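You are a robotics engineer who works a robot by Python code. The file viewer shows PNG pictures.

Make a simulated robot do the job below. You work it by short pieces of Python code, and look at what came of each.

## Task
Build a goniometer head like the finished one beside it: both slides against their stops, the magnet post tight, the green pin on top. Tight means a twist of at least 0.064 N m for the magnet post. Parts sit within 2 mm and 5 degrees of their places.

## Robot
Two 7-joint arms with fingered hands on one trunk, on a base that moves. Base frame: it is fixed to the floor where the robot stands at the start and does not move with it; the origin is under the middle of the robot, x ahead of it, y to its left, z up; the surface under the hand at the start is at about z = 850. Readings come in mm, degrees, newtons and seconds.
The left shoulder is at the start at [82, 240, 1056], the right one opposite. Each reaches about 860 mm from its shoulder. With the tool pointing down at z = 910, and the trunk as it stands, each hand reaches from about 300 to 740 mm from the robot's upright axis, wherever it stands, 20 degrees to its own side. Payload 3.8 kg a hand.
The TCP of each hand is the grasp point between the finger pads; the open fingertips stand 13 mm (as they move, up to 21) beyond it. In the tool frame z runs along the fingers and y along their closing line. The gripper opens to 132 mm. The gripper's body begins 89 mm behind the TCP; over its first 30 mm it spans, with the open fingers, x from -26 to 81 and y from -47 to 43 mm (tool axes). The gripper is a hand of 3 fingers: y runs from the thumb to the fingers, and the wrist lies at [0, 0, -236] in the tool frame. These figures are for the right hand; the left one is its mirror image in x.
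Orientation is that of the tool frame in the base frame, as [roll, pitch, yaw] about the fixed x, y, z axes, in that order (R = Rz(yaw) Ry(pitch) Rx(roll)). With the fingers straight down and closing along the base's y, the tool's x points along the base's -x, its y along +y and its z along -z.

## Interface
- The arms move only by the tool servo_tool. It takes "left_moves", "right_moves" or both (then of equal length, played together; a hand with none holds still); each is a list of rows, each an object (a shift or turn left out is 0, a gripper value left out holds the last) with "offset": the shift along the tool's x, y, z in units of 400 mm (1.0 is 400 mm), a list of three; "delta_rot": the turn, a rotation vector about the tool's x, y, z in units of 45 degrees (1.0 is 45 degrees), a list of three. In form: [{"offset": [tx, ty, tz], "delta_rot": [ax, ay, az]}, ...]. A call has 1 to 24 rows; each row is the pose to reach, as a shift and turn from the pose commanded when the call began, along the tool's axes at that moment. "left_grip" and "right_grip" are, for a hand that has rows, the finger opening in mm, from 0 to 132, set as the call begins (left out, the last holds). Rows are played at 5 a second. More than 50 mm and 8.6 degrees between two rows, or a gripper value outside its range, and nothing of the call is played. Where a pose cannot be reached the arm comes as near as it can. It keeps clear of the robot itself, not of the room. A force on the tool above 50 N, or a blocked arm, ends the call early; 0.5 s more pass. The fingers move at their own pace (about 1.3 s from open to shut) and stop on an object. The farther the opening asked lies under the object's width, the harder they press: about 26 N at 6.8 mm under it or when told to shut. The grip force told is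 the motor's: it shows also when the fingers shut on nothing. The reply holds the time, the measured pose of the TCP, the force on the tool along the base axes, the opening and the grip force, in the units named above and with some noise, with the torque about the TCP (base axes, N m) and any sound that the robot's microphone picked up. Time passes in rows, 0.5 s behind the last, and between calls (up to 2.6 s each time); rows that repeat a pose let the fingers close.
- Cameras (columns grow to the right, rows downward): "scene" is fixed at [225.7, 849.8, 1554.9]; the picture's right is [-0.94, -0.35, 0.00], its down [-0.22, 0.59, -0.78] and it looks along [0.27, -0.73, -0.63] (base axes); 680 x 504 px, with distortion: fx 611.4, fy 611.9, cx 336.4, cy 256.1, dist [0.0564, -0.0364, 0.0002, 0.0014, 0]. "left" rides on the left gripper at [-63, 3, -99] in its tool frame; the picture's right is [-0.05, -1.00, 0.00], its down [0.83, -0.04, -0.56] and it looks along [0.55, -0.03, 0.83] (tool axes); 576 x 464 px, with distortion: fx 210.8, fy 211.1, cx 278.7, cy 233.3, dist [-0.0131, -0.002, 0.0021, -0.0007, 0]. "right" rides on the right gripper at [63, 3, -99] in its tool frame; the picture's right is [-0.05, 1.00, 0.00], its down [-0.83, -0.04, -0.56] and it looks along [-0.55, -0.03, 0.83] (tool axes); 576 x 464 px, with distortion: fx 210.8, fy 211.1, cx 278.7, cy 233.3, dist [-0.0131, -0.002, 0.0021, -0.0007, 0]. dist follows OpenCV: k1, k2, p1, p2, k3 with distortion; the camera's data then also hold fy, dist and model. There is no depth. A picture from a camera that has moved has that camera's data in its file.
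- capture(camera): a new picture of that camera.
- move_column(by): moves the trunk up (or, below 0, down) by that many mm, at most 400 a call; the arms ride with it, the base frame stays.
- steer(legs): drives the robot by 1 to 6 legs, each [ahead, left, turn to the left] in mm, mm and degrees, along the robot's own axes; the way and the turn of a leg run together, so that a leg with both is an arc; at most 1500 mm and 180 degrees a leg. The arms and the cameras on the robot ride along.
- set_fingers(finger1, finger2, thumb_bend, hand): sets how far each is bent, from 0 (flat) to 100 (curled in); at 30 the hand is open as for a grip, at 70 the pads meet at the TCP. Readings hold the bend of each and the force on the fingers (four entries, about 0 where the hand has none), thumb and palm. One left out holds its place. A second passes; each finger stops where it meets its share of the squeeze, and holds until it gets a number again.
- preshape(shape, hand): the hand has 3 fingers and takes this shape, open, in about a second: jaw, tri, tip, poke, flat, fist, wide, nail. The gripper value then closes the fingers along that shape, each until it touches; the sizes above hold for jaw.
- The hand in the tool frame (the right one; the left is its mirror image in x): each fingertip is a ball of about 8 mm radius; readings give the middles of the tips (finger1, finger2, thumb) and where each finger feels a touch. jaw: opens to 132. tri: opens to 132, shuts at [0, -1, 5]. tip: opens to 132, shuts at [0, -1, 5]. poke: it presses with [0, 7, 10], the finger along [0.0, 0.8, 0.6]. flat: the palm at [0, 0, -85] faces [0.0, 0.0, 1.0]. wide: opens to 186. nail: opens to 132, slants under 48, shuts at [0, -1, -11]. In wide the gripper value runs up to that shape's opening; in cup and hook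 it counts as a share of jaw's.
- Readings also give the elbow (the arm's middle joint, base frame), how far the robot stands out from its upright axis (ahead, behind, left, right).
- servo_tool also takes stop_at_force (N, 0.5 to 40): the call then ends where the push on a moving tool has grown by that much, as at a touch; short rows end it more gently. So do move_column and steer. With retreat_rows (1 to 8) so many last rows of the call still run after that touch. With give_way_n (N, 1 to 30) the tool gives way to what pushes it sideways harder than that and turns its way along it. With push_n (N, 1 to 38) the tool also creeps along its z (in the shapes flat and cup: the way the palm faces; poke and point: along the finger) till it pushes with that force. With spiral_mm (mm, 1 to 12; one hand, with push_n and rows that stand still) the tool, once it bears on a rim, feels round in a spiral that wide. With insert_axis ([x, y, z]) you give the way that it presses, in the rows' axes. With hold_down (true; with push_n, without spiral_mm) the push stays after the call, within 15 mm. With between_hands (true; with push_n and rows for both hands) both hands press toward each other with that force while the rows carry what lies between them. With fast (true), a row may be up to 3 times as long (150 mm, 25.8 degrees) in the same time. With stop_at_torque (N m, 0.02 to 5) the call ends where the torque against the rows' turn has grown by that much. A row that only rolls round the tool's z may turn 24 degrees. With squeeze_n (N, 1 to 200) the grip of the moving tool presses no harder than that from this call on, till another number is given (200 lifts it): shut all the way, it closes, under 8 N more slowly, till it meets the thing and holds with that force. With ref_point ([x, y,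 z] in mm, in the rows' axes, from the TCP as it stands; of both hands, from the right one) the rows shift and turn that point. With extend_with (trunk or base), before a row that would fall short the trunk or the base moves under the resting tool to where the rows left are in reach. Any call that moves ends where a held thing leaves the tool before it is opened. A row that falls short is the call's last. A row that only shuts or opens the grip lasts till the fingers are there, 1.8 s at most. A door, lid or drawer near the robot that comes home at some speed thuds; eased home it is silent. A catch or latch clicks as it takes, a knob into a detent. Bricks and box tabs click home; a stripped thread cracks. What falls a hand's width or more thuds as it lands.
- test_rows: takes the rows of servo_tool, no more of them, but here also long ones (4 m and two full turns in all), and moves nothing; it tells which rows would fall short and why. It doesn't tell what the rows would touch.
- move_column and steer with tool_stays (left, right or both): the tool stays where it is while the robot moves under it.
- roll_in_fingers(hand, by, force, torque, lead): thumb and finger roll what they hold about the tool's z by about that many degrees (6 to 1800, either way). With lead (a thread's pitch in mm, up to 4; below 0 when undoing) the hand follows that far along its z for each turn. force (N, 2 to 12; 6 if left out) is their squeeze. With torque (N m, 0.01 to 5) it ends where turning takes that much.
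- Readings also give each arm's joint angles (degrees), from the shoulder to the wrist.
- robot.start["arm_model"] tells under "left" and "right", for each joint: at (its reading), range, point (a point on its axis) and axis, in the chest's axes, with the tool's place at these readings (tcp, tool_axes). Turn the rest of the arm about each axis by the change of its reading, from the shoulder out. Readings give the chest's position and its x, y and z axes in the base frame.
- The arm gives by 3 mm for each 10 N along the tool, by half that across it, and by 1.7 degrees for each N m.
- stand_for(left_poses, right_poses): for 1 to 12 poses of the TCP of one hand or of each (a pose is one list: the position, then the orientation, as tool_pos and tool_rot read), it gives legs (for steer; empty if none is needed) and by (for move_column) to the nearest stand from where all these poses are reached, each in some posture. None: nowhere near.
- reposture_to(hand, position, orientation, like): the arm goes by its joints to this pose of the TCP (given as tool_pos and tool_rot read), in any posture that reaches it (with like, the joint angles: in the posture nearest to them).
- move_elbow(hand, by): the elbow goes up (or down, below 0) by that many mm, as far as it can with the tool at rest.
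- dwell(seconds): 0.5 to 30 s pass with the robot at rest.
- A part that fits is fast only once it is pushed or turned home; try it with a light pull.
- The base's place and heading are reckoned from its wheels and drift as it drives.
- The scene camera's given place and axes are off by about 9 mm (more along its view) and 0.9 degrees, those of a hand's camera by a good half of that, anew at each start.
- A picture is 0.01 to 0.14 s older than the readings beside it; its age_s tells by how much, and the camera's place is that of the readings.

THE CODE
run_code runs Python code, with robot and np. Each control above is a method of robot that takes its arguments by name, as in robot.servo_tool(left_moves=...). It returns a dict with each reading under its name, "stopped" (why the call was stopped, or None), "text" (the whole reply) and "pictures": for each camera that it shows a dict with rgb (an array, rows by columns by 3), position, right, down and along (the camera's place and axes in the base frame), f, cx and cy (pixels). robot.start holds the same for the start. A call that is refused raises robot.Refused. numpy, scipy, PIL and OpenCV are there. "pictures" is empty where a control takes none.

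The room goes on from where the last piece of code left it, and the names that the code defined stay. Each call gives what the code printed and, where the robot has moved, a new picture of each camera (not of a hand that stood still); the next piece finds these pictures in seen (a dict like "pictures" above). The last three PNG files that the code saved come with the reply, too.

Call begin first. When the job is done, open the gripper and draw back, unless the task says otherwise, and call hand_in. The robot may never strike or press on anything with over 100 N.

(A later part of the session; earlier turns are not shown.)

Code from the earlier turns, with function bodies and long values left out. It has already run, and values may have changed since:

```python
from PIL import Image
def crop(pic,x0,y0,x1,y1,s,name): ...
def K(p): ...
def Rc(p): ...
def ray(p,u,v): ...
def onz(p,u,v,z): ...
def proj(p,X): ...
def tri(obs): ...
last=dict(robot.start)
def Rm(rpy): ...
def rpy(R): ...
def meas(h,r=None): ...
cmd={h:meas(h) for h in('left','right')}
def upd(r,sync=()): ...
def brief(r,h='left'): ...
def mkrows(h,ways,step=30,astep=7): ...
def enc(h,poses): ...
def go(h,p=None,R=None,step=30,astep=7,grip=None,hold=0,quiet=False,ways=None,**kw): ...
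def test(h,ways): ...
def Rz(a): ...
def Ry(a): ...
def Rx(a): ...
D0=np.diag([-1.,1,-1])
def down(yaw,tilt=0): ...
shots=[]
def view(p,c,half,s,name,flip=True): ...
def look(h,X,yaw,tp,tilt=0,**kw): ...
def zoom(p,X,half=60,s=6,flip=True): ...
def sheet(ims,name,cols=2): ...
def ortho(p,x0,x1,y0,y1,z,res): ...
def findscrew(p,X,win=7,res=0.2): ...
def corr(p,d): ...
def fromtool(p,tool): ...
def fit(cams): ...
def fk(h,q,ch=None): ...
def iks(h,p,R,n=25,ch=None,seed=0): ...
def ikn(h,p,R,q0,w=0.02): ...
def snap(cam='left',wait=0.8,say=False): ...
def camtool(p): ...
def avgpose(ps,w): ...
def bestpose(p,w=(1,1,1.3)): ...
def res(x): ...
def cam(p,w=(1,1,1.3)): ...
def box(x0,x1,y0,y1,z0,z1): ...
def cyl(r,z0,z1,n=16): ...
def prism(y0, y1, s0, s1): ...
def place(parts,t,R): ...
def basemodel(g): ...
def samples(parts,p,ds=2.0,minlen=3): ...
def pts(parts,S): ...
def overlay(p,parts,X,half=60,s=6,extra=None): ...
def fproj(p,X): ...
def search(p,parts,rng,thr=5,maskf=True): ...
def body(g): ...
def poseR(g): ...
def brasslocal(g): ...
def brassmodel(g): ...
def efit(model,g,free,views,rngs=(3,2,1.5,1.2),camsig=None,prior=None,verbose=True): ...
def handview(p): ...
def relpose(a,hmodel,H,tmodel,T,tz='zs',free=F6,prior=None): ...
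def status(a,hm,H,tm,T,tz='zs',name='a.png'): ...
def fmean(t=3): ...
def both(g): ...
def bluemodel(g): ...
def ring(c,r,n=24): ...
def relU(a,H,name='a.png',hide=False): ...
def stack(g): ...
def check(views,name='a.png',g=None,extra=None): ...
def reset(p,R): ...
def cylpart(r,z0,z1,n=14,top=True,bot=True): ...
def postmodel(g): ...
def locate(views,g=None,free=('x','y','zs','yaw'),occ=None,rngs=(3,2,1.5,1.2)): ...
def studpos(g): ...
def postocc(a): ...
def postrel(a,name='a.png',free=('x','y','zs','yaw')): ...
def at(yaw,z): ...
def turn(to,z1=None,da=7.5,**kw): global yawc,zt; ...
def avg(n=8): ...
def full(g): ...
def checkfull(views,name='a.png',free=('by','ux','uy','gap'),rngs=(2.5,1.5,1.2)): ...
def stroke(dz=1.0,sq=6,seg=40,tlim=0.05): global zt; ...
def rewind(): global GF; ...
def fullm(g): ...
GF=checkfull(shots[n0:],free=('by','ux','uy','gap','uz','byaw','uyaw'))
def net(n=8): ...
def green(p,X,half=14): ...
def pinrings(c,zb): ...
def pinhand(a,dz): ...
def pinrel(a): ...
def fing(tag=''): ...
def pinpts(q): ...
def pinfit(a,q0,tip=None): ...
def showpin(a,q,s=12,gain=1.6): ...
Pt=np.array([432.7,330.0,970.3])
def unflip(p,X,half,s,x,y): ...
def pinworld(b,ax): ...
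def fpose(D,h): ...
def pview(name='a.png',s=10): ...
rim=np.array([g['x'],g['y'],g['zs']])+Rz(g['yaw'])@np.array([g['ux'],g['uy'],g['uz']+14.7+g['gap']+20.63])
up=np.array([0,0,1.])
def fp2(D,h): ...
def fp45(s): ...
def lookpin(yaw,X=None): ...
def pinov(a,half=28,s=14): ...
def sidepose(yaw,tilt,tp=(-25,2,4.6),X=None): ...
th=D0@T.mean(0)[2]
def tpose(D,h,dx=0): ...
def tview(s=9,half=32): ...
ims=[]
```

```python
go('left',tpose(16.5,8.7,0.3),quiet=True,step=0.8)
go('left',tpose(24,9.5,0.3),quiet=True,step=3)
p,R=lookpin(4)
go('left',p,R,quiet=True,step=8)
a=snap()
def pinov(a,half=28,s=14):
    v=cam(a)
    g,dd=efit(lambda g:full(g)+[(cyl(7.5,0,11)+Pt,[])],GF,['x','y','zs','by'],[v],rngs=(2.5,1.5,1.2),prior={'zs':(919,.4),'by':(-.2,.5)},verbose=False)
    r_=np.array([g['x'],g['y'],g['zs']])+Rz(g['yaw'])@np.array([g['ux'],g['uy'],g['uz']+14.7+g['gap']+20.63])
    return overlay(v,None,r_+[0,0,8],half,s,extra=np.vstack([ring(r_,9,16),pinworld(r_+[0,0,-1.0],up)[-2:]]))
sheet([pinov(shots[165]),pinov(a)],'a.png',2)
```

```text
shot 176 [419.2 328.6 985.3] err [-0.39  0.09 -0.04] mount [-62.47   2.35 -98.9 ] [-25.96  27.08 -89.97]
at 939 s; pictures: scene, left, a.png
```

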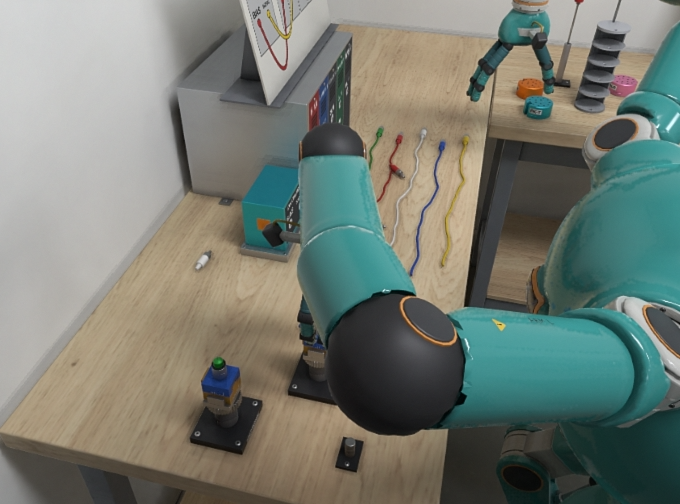

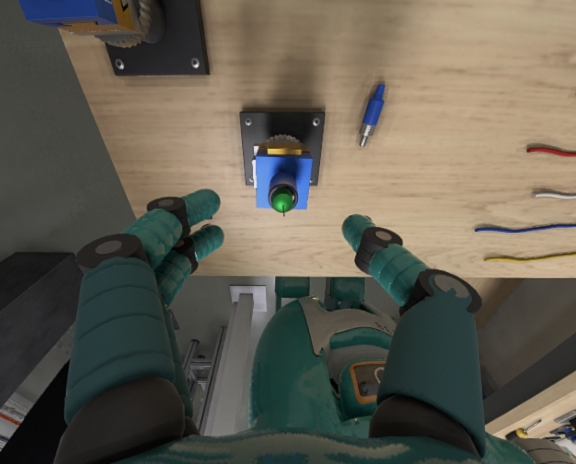

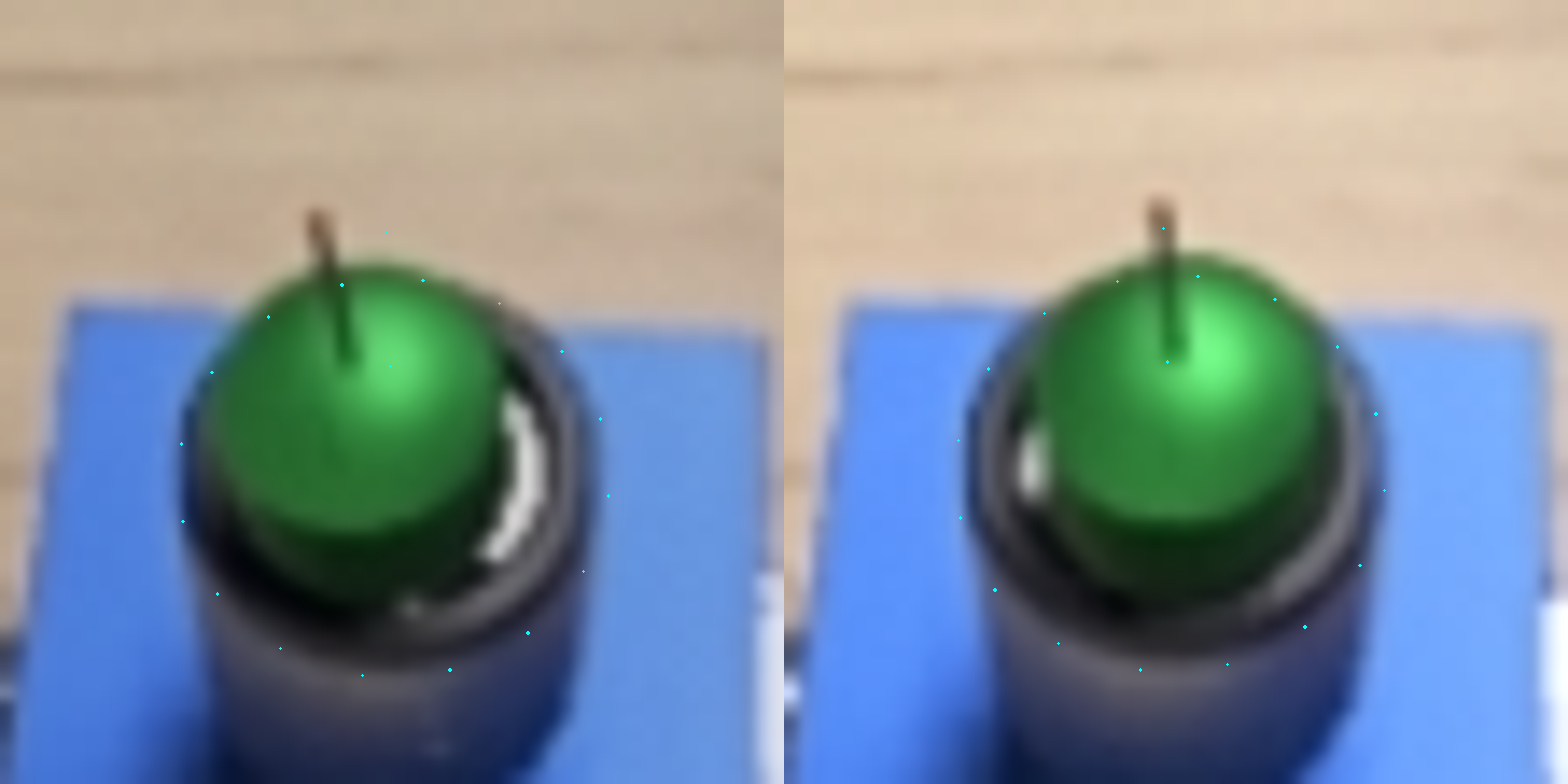

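```python
print(GF)
go('left',cmd['left'][0],grip=125,hold=4,quiet=True)
def orbit(yaws):
    out=[]
    for yw in yaws:
        p,R=lookpin(yw)
        # spin about the post axis in small steps (fingers stay 50+ mm from it)
        y0=orbit.y; n=max(1,int(abs(yw-y0)/20))
        go('left',ways=[lookpin(y0+(yw-y0)*(k+1)/n) for k in range(n)],astep=8,quiet=True); orbit.y=yw
        out.append(snap())
    return out
orbit.y=4
test('left',[lookpin(-40),lookpin(-86),lookpin(-30),lookpin(30),lookpin(94),lookpin(140),lookpin(182)])
```

```text
{'x': 432.7, 'y': 330.0, 'yaw': 6.75, 'zs': 919.0, 'W': 35.79531336033198, 'L': 35.977541689416874, 'L2': 21.759412859975935, 'px': 72.01398180180514, 'py': 79.89578753762176, 'z0': 858.9110216941233, 'z1': 860.374489303188, 'hb': 6.98861641352826, 'ln': 4.771917740800494, 'ys': 18.374925665652185, 'ys2': 21.680202743097766, 'wb': 14.0, 'wt': 21.84357794563136, 'hr': 7.185613243043033, 'wnb': 12.046139347203129, 'wnt': 17.843945748211397, 'hn': 6.1152139504905225, 'ws': 21.782298146861574, 'hs': 11.626603183038624, 'bx': -0.0611909557081354, 'by': -0.20732741856910586, 'bz': 0.4391571806866998, 'byaw': -0.3418159287670621, 'ux': -0.10153851883916104, 'uy': -0.13110265944259128, 'uz': 15.363664287075405, 'uyaw': -0.5516258246563407, 'px_': 0, 'py_': 0, 'gap': 0.9470430588661514}
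every row is in reach
left fingertips at the last pose, as now bent (base frame): [[435.0, 259.0, 980.0], [459.0, 260.0, 980.0], [442.0, 401.0, 980.0]]
at 941 s; pictures: scene, left
```

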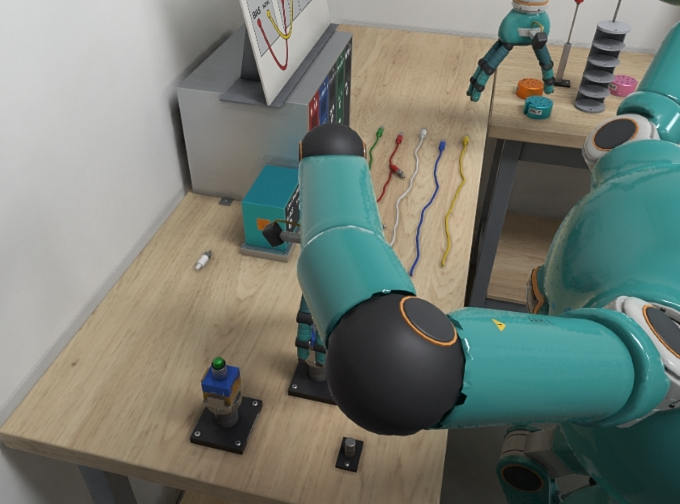

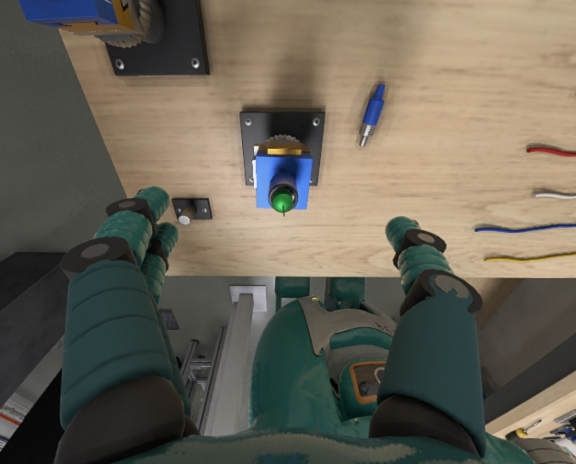

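```python
V=orbit([182,94,4,-86])
g2=checkfull(V,'a.png',free=('bx','by','ux','uy','byaw','uyaw','gap'))
sheet([pinov(a,26,12) for a in V],'b.png',2)
```

```text
shot 177 [444.8 329.7 984. ] err [ 0.08 -0.73 -1.34] mount [ -63.48    2.18 -100.99] [-25.93  27.26 -90.03]
shot 178 [432.7 318.4 985.3] err [-0.61  1.26 -0.04] mount [-61.88   3.7  -99.69] [-25.96  27.26 -90.02]
shot 179 [418.5 330.1 985. ] err [-1.09  1.59 -0.34] mount [-61.87   1.01 -99.28] [-25.98  27.3  -90.03]
shot 180 [431.7 342.1 985.3] err [ 0.74 -0.14 -0.04] mount [-63.     3.08 -99.69] [-25.91  27.31 -90.15]
bx=0.20(0.08) by=-0.44(0.08) ux=-0.71(0.08) uy=-0.06(0.07) byaw=-1.19(0.25) uyaw=-2.14(0.19) gap=1.28(0.21) n 1037 med px 0.18
at 958 s; pictures: scene, left, a.png, b.png
```

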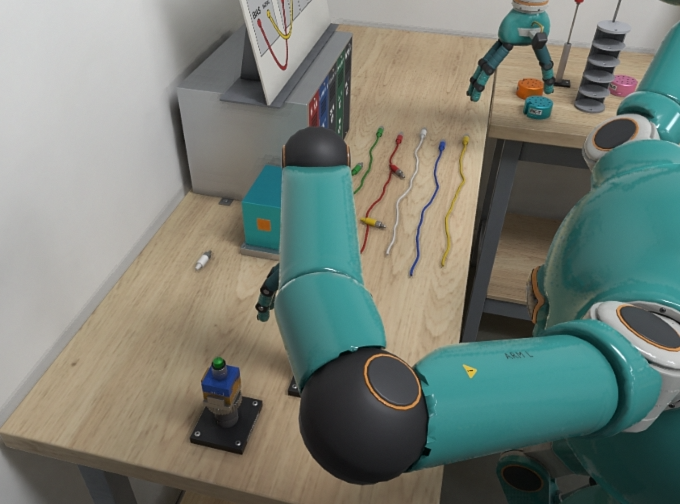

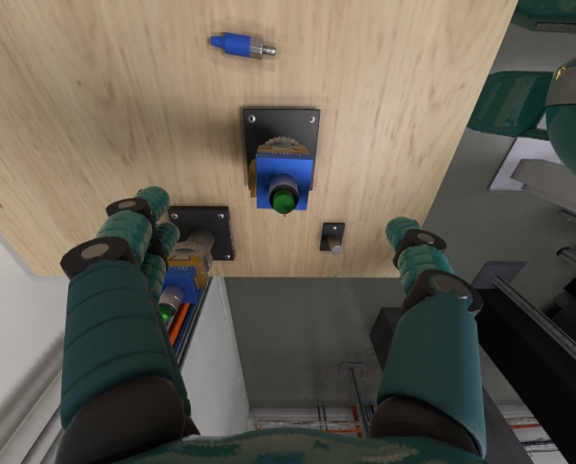

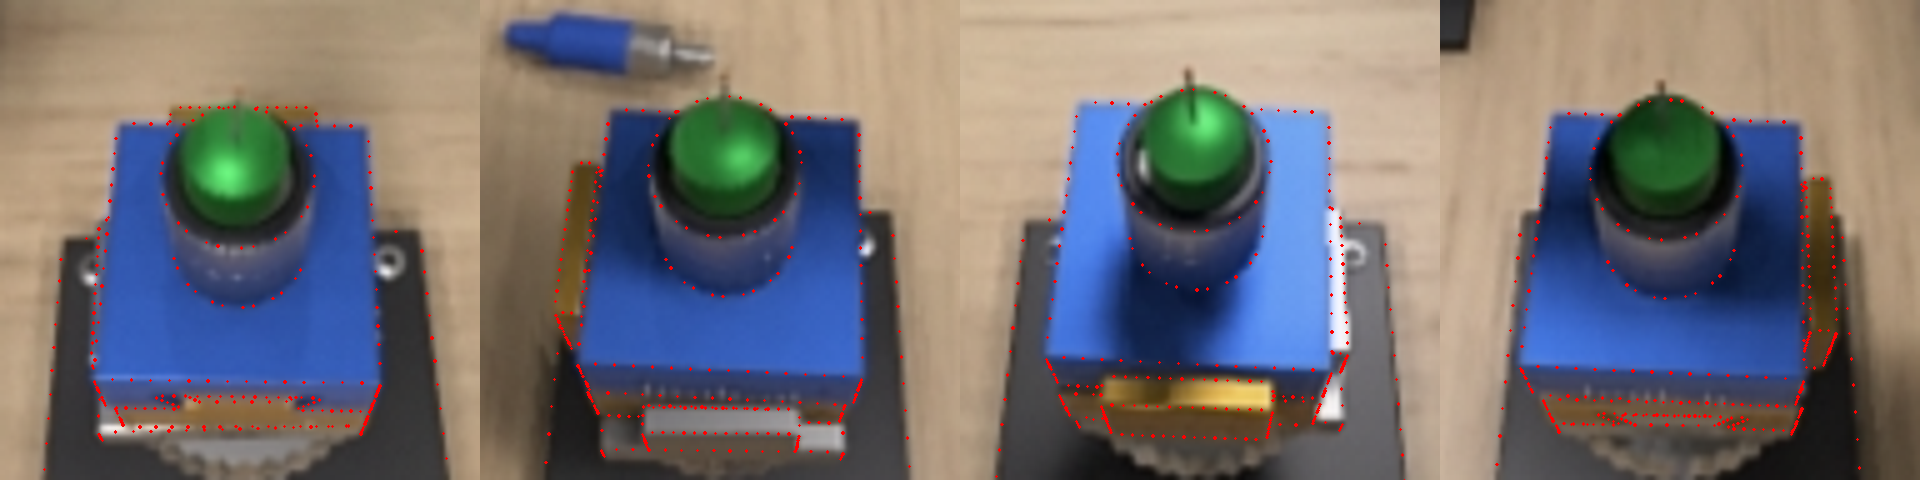

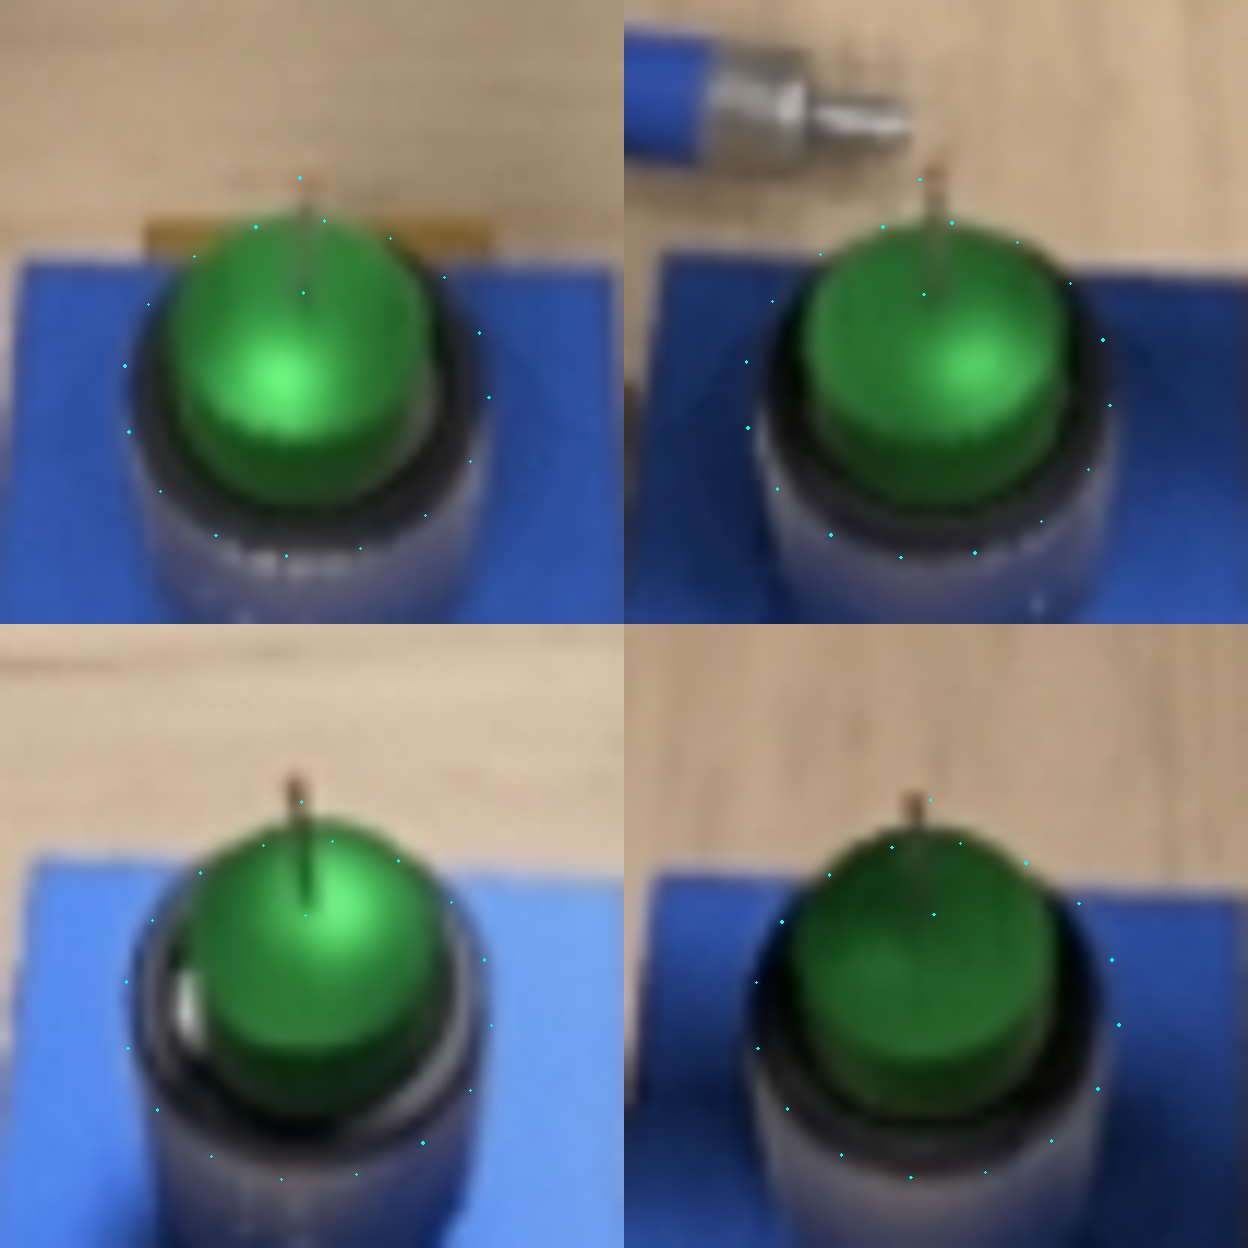

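```python
C0=np.array([432.7,330.0,0])
def spose(yaw,D,z,dx=0):  # thumb ball at distance D from the stack axis, on the tool's -y side
    return C0+Rz(yaw)@(np.array([dx,-D,z])-th), down(yaw)
ywx=6.75-90
p,R=spose(ywx,36,981)
go('left',p,R,step=10,quiet=True)
go('left',p,R,grip=70,hold=5,quiet=True); print(last['left_fingertips'])
go('left',*spose(ywx,36,943),step=8,quiet=True)
go('left',*spose(ywx,30,943),step=2,hold=1)
a=snap(); zoom(cam(a),C0+[-10,0,950],80,6).save('a.png')
```

```text
[[-12.0, 42.7, 5.8], [11.8, 42.4, 5.6], [-0.3, -44.2, 3.9]]
t 964.5 stop None pos [446.5, 332.1, 946.4] rot [-179.9, 0.1, 96.7] F [-0.3, -0.5, -0.4] T [0.04, 0.02, -0.04] open 70.1 gf 0.0 q [127.5, 78.0, -81.8, 116.9, -70.6, 89.1, -106.8]
   > left joints allow a turn about the tool's z of: [60.0, -280.0]
shot 181 [446.5 332.  946.4] err [-0.2   0.34 -0.7 ] mount [ -64.1    4.  -100. ] [-25.9   27.21 -90.07]
at 965 s; pictures: scene, left, a.png
```

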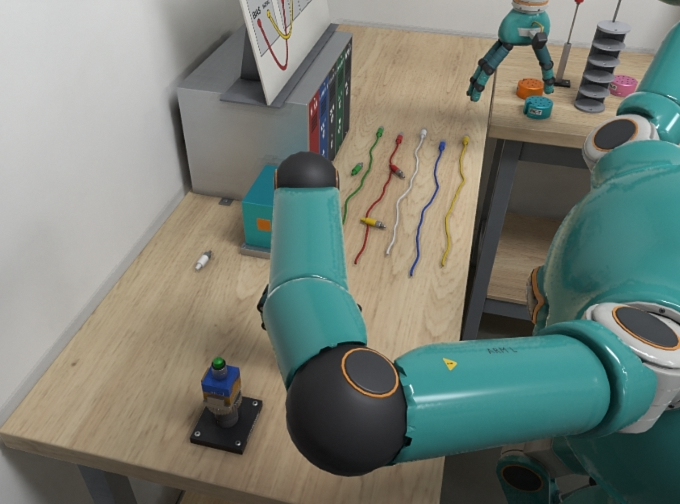

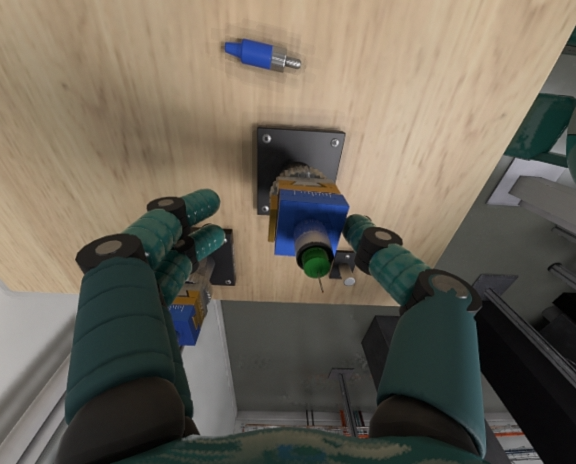

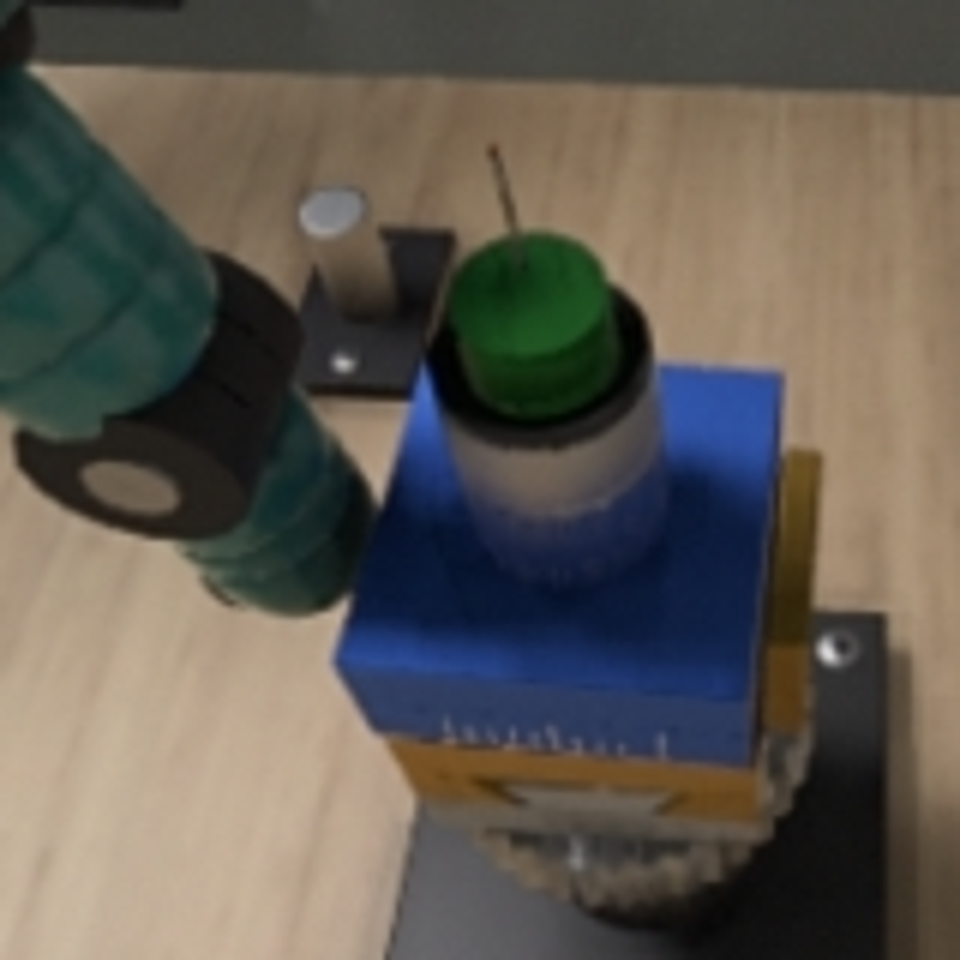

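```python
def pushin(yaw,z,Ds,fmax=3.0):
    for D in Ds:
        r=go('left',*spose(yaw,D,z),step=0.5,hold=1,quiet=True)
        ff=r['left_finger forces']; print(D,'ff',ff,'F',r['left_wrist_force'],'th',r['left_fingertips'][2],r.get('left_touch'))
        if max(ff)>=fmax or r['stopped']: break
    return D
Dl=pushin(ywx,943,[28,27,26,25,24,23,22])
a=snap(); zoom(cam(a),C0+[-5,0,950],80,6).save('a.png')
```

```text
28 ff [0.0, 0.0, 0.0, 0.0, 0.1, 0.0] F [-0.8, 0.1, -0.6] th [-0.3, -44.2, 3.9] None
27 ff [0.0, 0.0, 0.0, 0.0, 0.3, 0.0] F [0.1, -0.3, -0.4] th [-0.3, -44.2, 3.9] [None, None, [0.4, -36.1, 3.7]]
26 ff [0.0, 0.0, 0.2, 0.0, 0.6, 0.0] F [-0.7, 0.7, 0.8] th [-0.3, -44.2, 3.9] [None, None, [0.8, -36.2, 3.7]]
25 ff [0.0, 0.0, 0.0, 0.0, 1.2, 0.0] F [-1.0, 0.1, 0.1] th [-0.1, -44.3, 4.0] [None, None, [0.6, -37.4, 4.6]]
24 ff [0.1, 0.0, 0.1, 0.0, 2.0, 0.0] F [-2.1, -0.3, 0.3] th [-0.1, -44.3, 4.0] [None, None, [-0.1, -36.3, 4.9]]
23 ff [0.1, 0.1, 0.0, 0.1, 2.9, 0.0] F [-3.8, -2.4, -0.6] th [-0.1, -44.3, 4.0] [None, None, [0.1, -36.3, 4.4]]
22 ff [0.0, 0.1, 0.1, 0.0, 4.0, 0.0] F [-4.1, -1.0, 0.2] th [-0.1, -44.3, 4.0] [None, None, [0.3, -37.5, 3.7]]
shot 182 [452.8 332.1 947.4] err [-1.85 -0.5   0.3 ] mount [-63.18   2.93 -98.8 ] [-25.85  27.32 -90.13]
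at 972 s; pictures: scene, left, a.png
```

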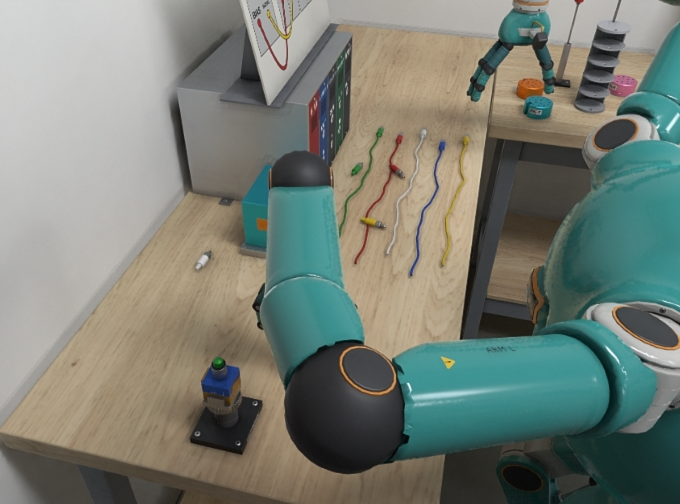

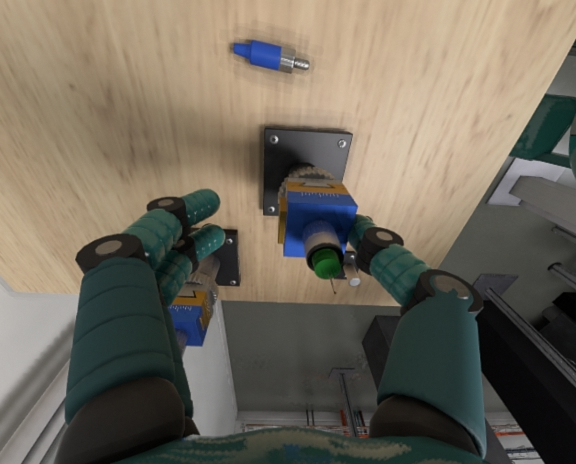

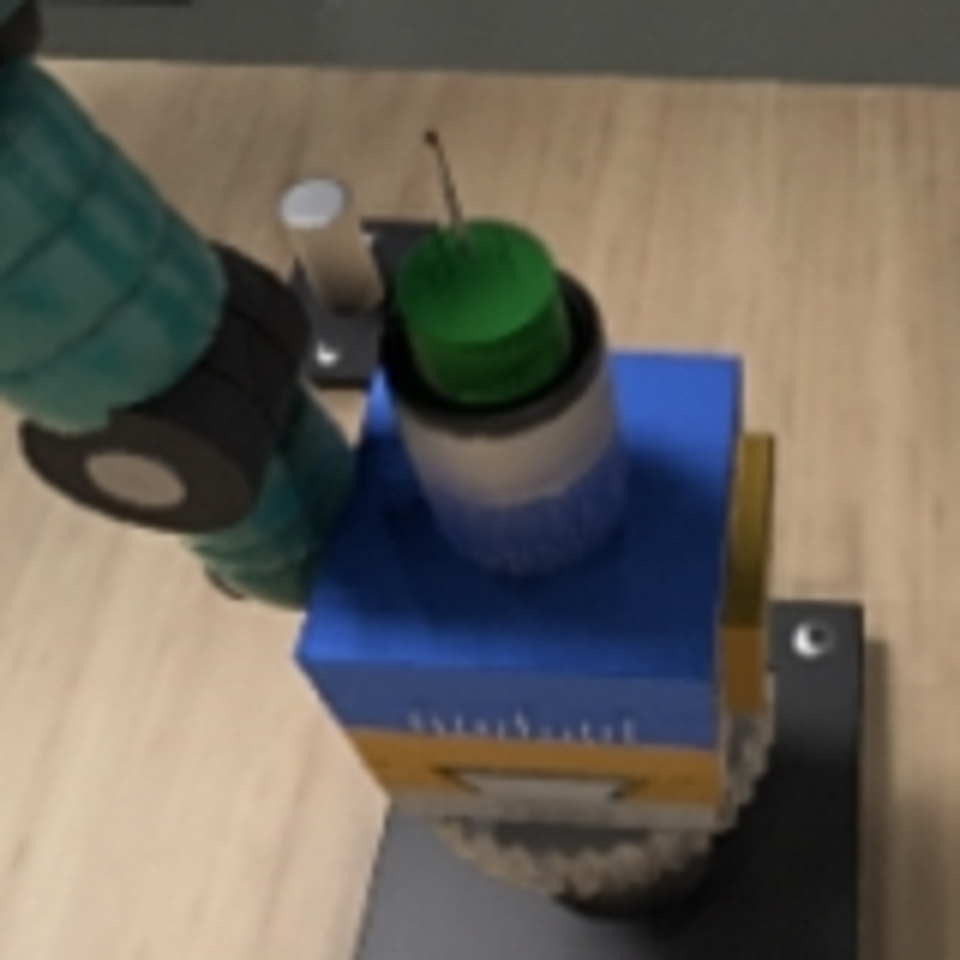

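```python
go('left',*spose(ywx,28,943),step=0.8,quiet=True)
go('left',*spose(ywx,40,943),step=4,quiet=True)
go('left',*spose(ywx,40,1020),step=15,quiet=True)
ywy=6.75
go('left',ways=[spose(ywx+45,40,1020),spose(ywy,40,1020)],astep=8,quiet=True)
go('left',*spose(ywy,38,960),step=12,quiet=True)
go('left',*spose(ywy,36,930),step=6,quiet=True)
go('left',*spose(ywy,30,930),step=2,hold=1)
a=snap(); zoom(cam(a),C0+[0,-5,950],90,5).save('a.png')
```

```text
t 983.5 stop None pos [430.6, 343.2, 933.4] rot [-179.9, -0.1, -173.4] F [-0.7, 1.2, -0.5] T [0.0, 0.03, 0.0] open 70.4 gf 0.0 q [133.8, 81.3, -92.1, 121.6, -70.2, 83.4, -17.4]
   > left joints allow a turn about the tool's z of: [150.0, -190.0]
shot 183 [430.7 343.2 933.4] err [-0.34 -0.8  -0.7 ] mount [-62.28   3.67 -99.12] [-25.73  27.   -89.92]
at 984 s; pictures: scene, left, a.png
```

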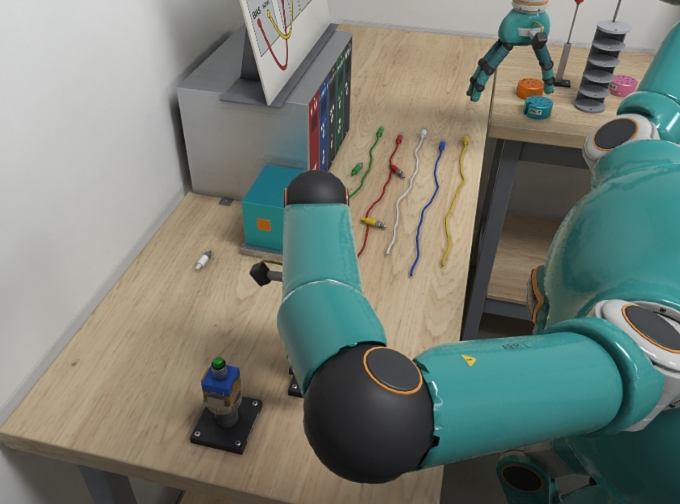

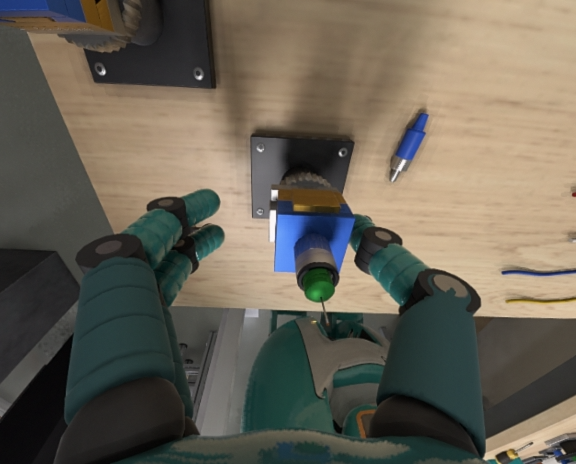

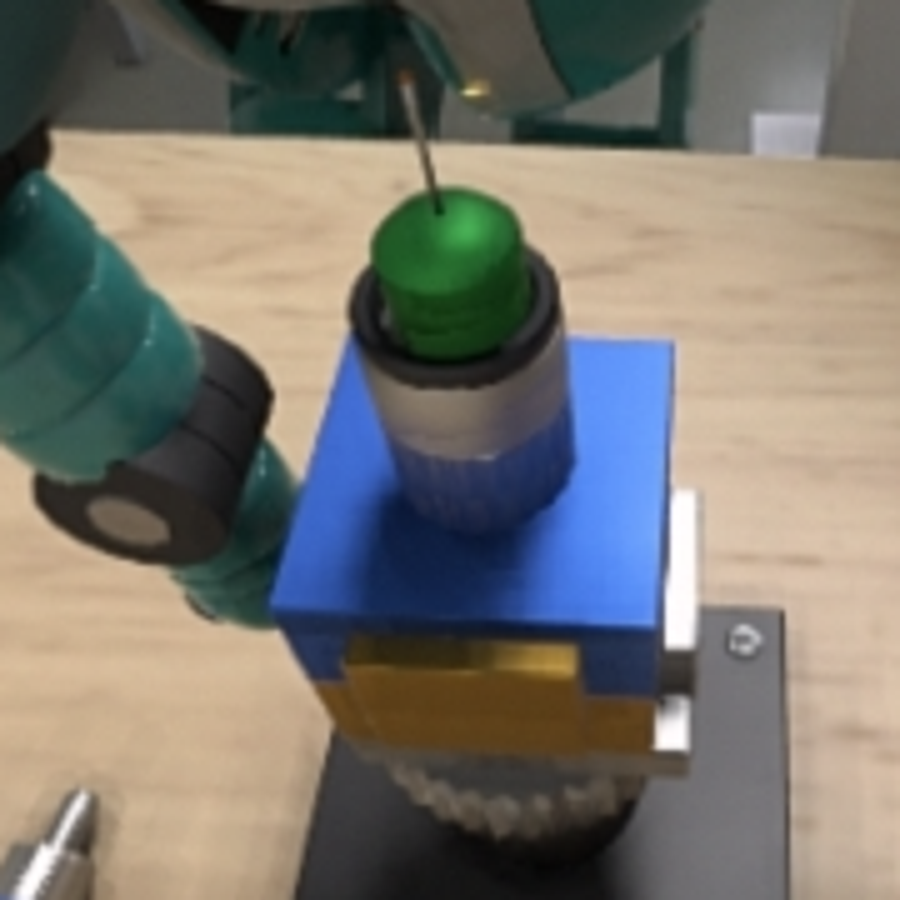

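```python
Dl=pushin(ywy,930,[28,27,26,25,24,23,22])
a=snap(); zoom(cam(a),C0+[0,-5,950],90,5).save('c.png')
go('left',*spose(ywy,28,930),step=0.8,quiet=True)
go('left',*spose(ywy,42,930),step=4,quiet=True)
go('left',*spose(ywy,42,981),step=10,quiet=True)
go('left',*lookpin(4),grip=125,step=8,hold=2,quiet=True); orbit.y=4
V=orbit([-86,4,94,182])
g2=checkfull(V,'a.png',free=('bx','by','ux','uy','byaw','uyaw','gap'))
sheet([pinov(a,26,12) for a in V],'b.png',2)
```

```text
28 ff [0.1, 0.1, 0.0, 0.0, 0.0, 0.0] F [-0.5, -0.4, 0.8] th [0.1, -44.7, 3.0] None
27 ff [0.1, 0.1, 0.0, 0.1, 0.1, 0.0] F [0.1, -0.1, 0.6] th [0.1, -44.7, 3.0] None
26 ff [0.0, 0.0, 0.1, 0.0, 0.7, 0.0] F [1.5, -0.2, 0.4] th [0.2, -44.6, 3.3] [None, None, [0.5, -36.8, 3.3]]
25 ff [0.0, 0.0, 0.1, 0.0, 1.6, 0.0] F [-0.3, -0.5, -0.7] th [0.2, -44.6, 3.3] [None, None, [0.5, -37.0, 4.1]]
24 ff [0.0, 0.0, 0.0, 0.0, 2.4, 0.1] F [0.5, -2.3, -0.4] th [0.2, -44.6, 3.3] [None, None, [-0.8, -37.8, 4.1]]
23 ff [0.1, 0.1, 0.0, 0.0, 3.1, 0.0] F [0.9, -3.2, 0.7] th [-0.6, -44.5, 5.0] [None, None, [0.5, -37.8, 4.9]]
shot 184 [431.4 349.4 933.3] err [ 1.18 -1.55 -0.8 ] mount [-62.28   1.1  -99.4 ] [-25.94  27.09 -90.09]
shot 185 [431.1 342.9 985.1] err [ 0.14  0.66 -0.24] mount [-63.39   4.29 -99.27] [-25.89  27.36 -89.92]
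shot 186 [420.1 328.4 985.5] err [ 0.51 -0.11  0.16] mount [-62.53   1.52 -98.29] [-25.94  27.36 -90.08]
shot 187 [432.7 316.7 985.7] err [-0.61 -0.44  0.36] mount [-61.72   1.96 -98.78] [-25.96  27.5  -90.01]
shot 188 [445.2 330.  985.5] err [ 0.48 -0.43  0.16] mount [-61.94   3.5  -99.89] [-25.86  27.21 -89.85]
bx=0.64(0.08) by=-0.15(0.08) ux=0.46(0.08) uy=-0.06(0.07) byaw=0.06(0.24) uyaw=0.11(0.18) gap=1.24(0.21) n 1028 med px 0.18
at 1010 s; pictures: scene, left, c.png, a.png, b.png
```

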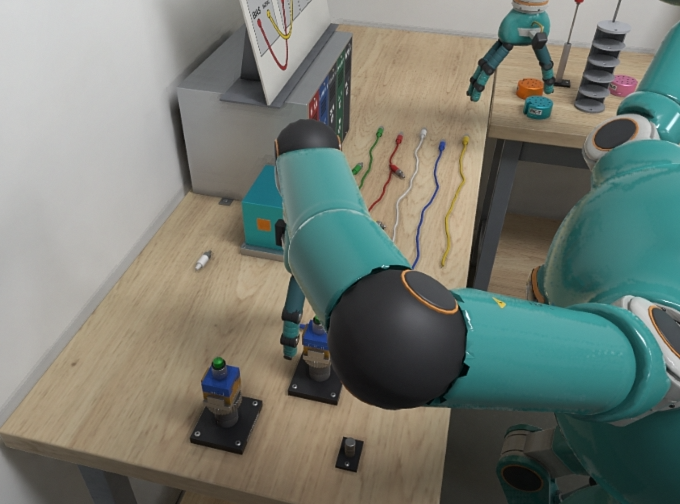

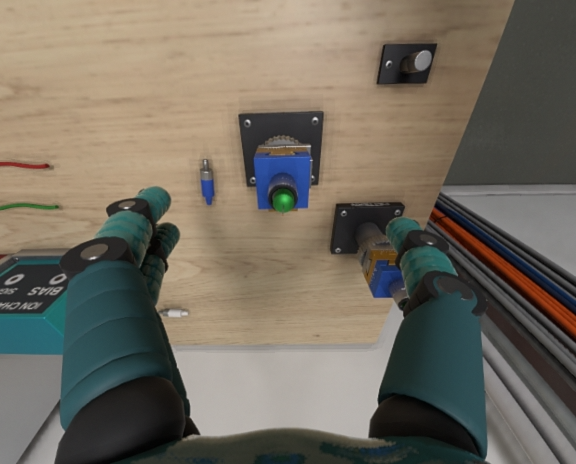

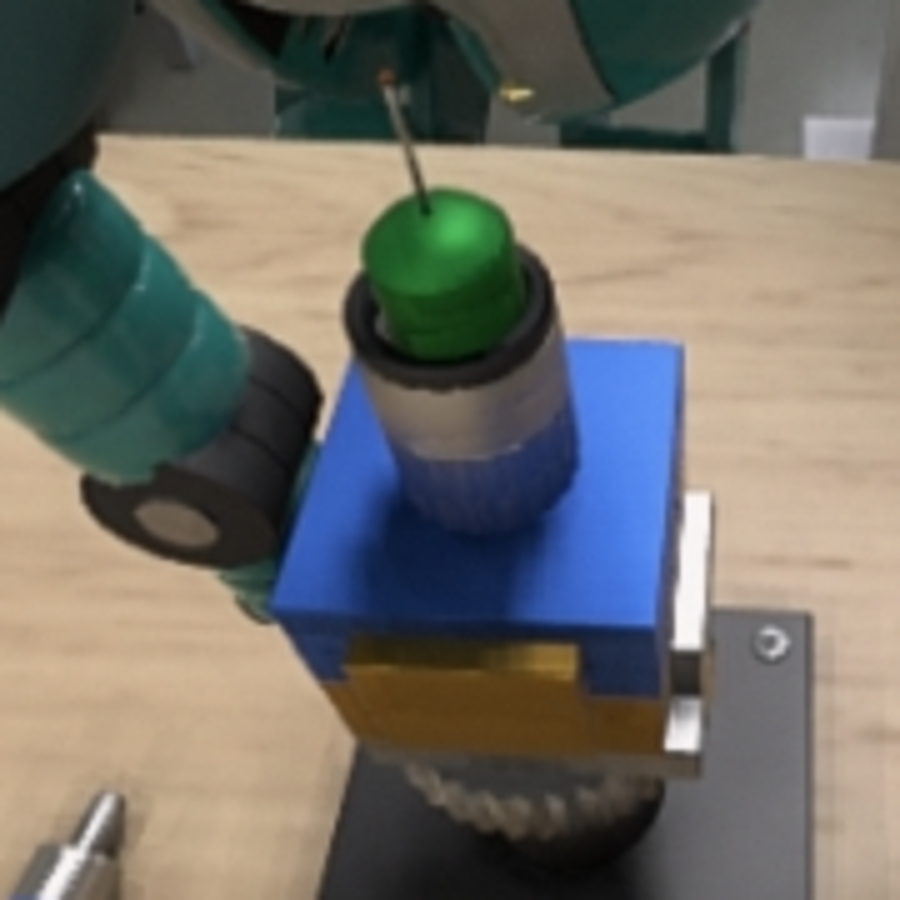

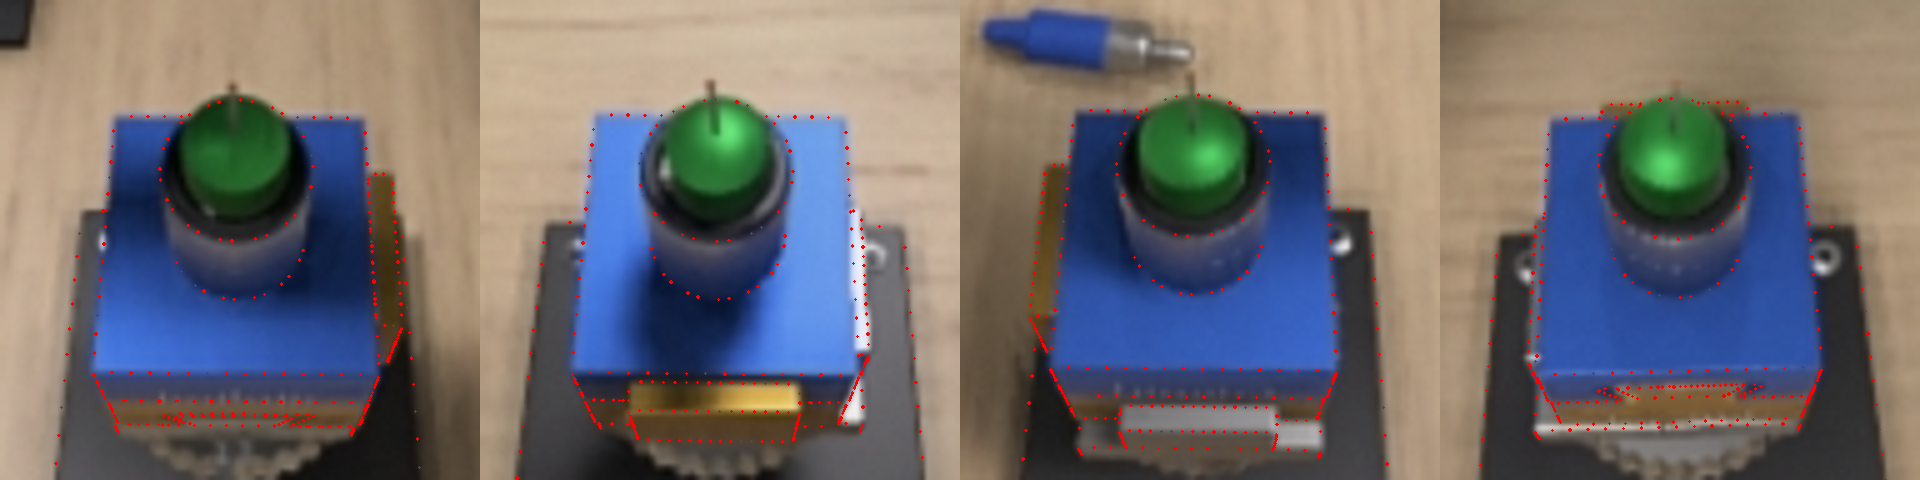

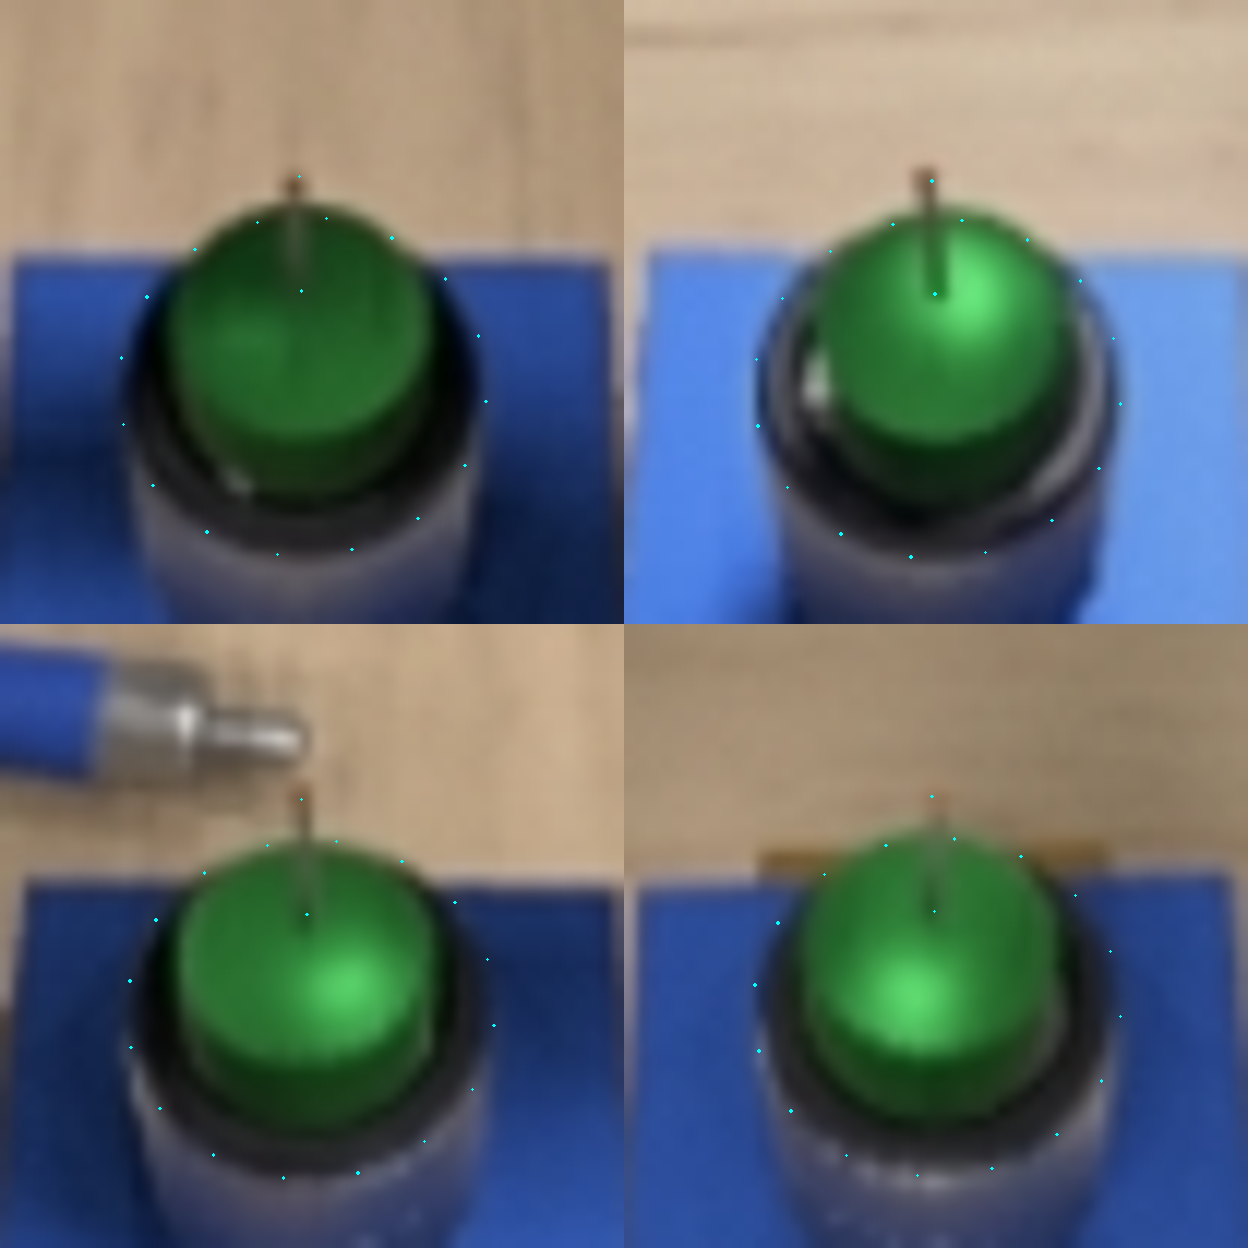

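```python
go('left',cmd['left'][0]+[0,0,70],step=15,grip=132,quiet=True)
go('left',np.array([425,350,1075.]),step=20,quiet=True)
upd(robot.dwell(seconds=10))
a=snap()
Image.fromarray(a['rgb']).rotate(180).resize((1152,928),Image.BICUBIC).save('a.png')
go('left',np.array([380,230,1130.]),down(150),step=20)
s=snap('scene')
Image.fromarray(s['rgb']).crop((160,280,400,490)).resize((1200,1050),Image.BICUBIC).save('b.png')
Image.fromarray(robot.start['pictures']['scene']['rgb']).save('c.png')
```

```text
shot 189 [ 426.   349.8 1075.7] err [ 1.  -0.2  0.7] mount [ -63.97    4.25 -100.  ] [-25.69  27.28 -90.11]
t 1024.7 stop None pos [379.7, 229.6, 1130.3] rot [-179.6, 0.0, -30.2] F [0.0, 0.2, 0.4] T [-0.04, 0.02, 0.02] open 131.2 gf 0.0 q [158.0, 63.2, -84.8, 103.7, -47.1, 100.1, 136.8]
   > left joints allow a turn about the tool's z of: [320.0, -40.0]
at 1025 s; pictures: scene, left, a.png, b.png, c.png
```

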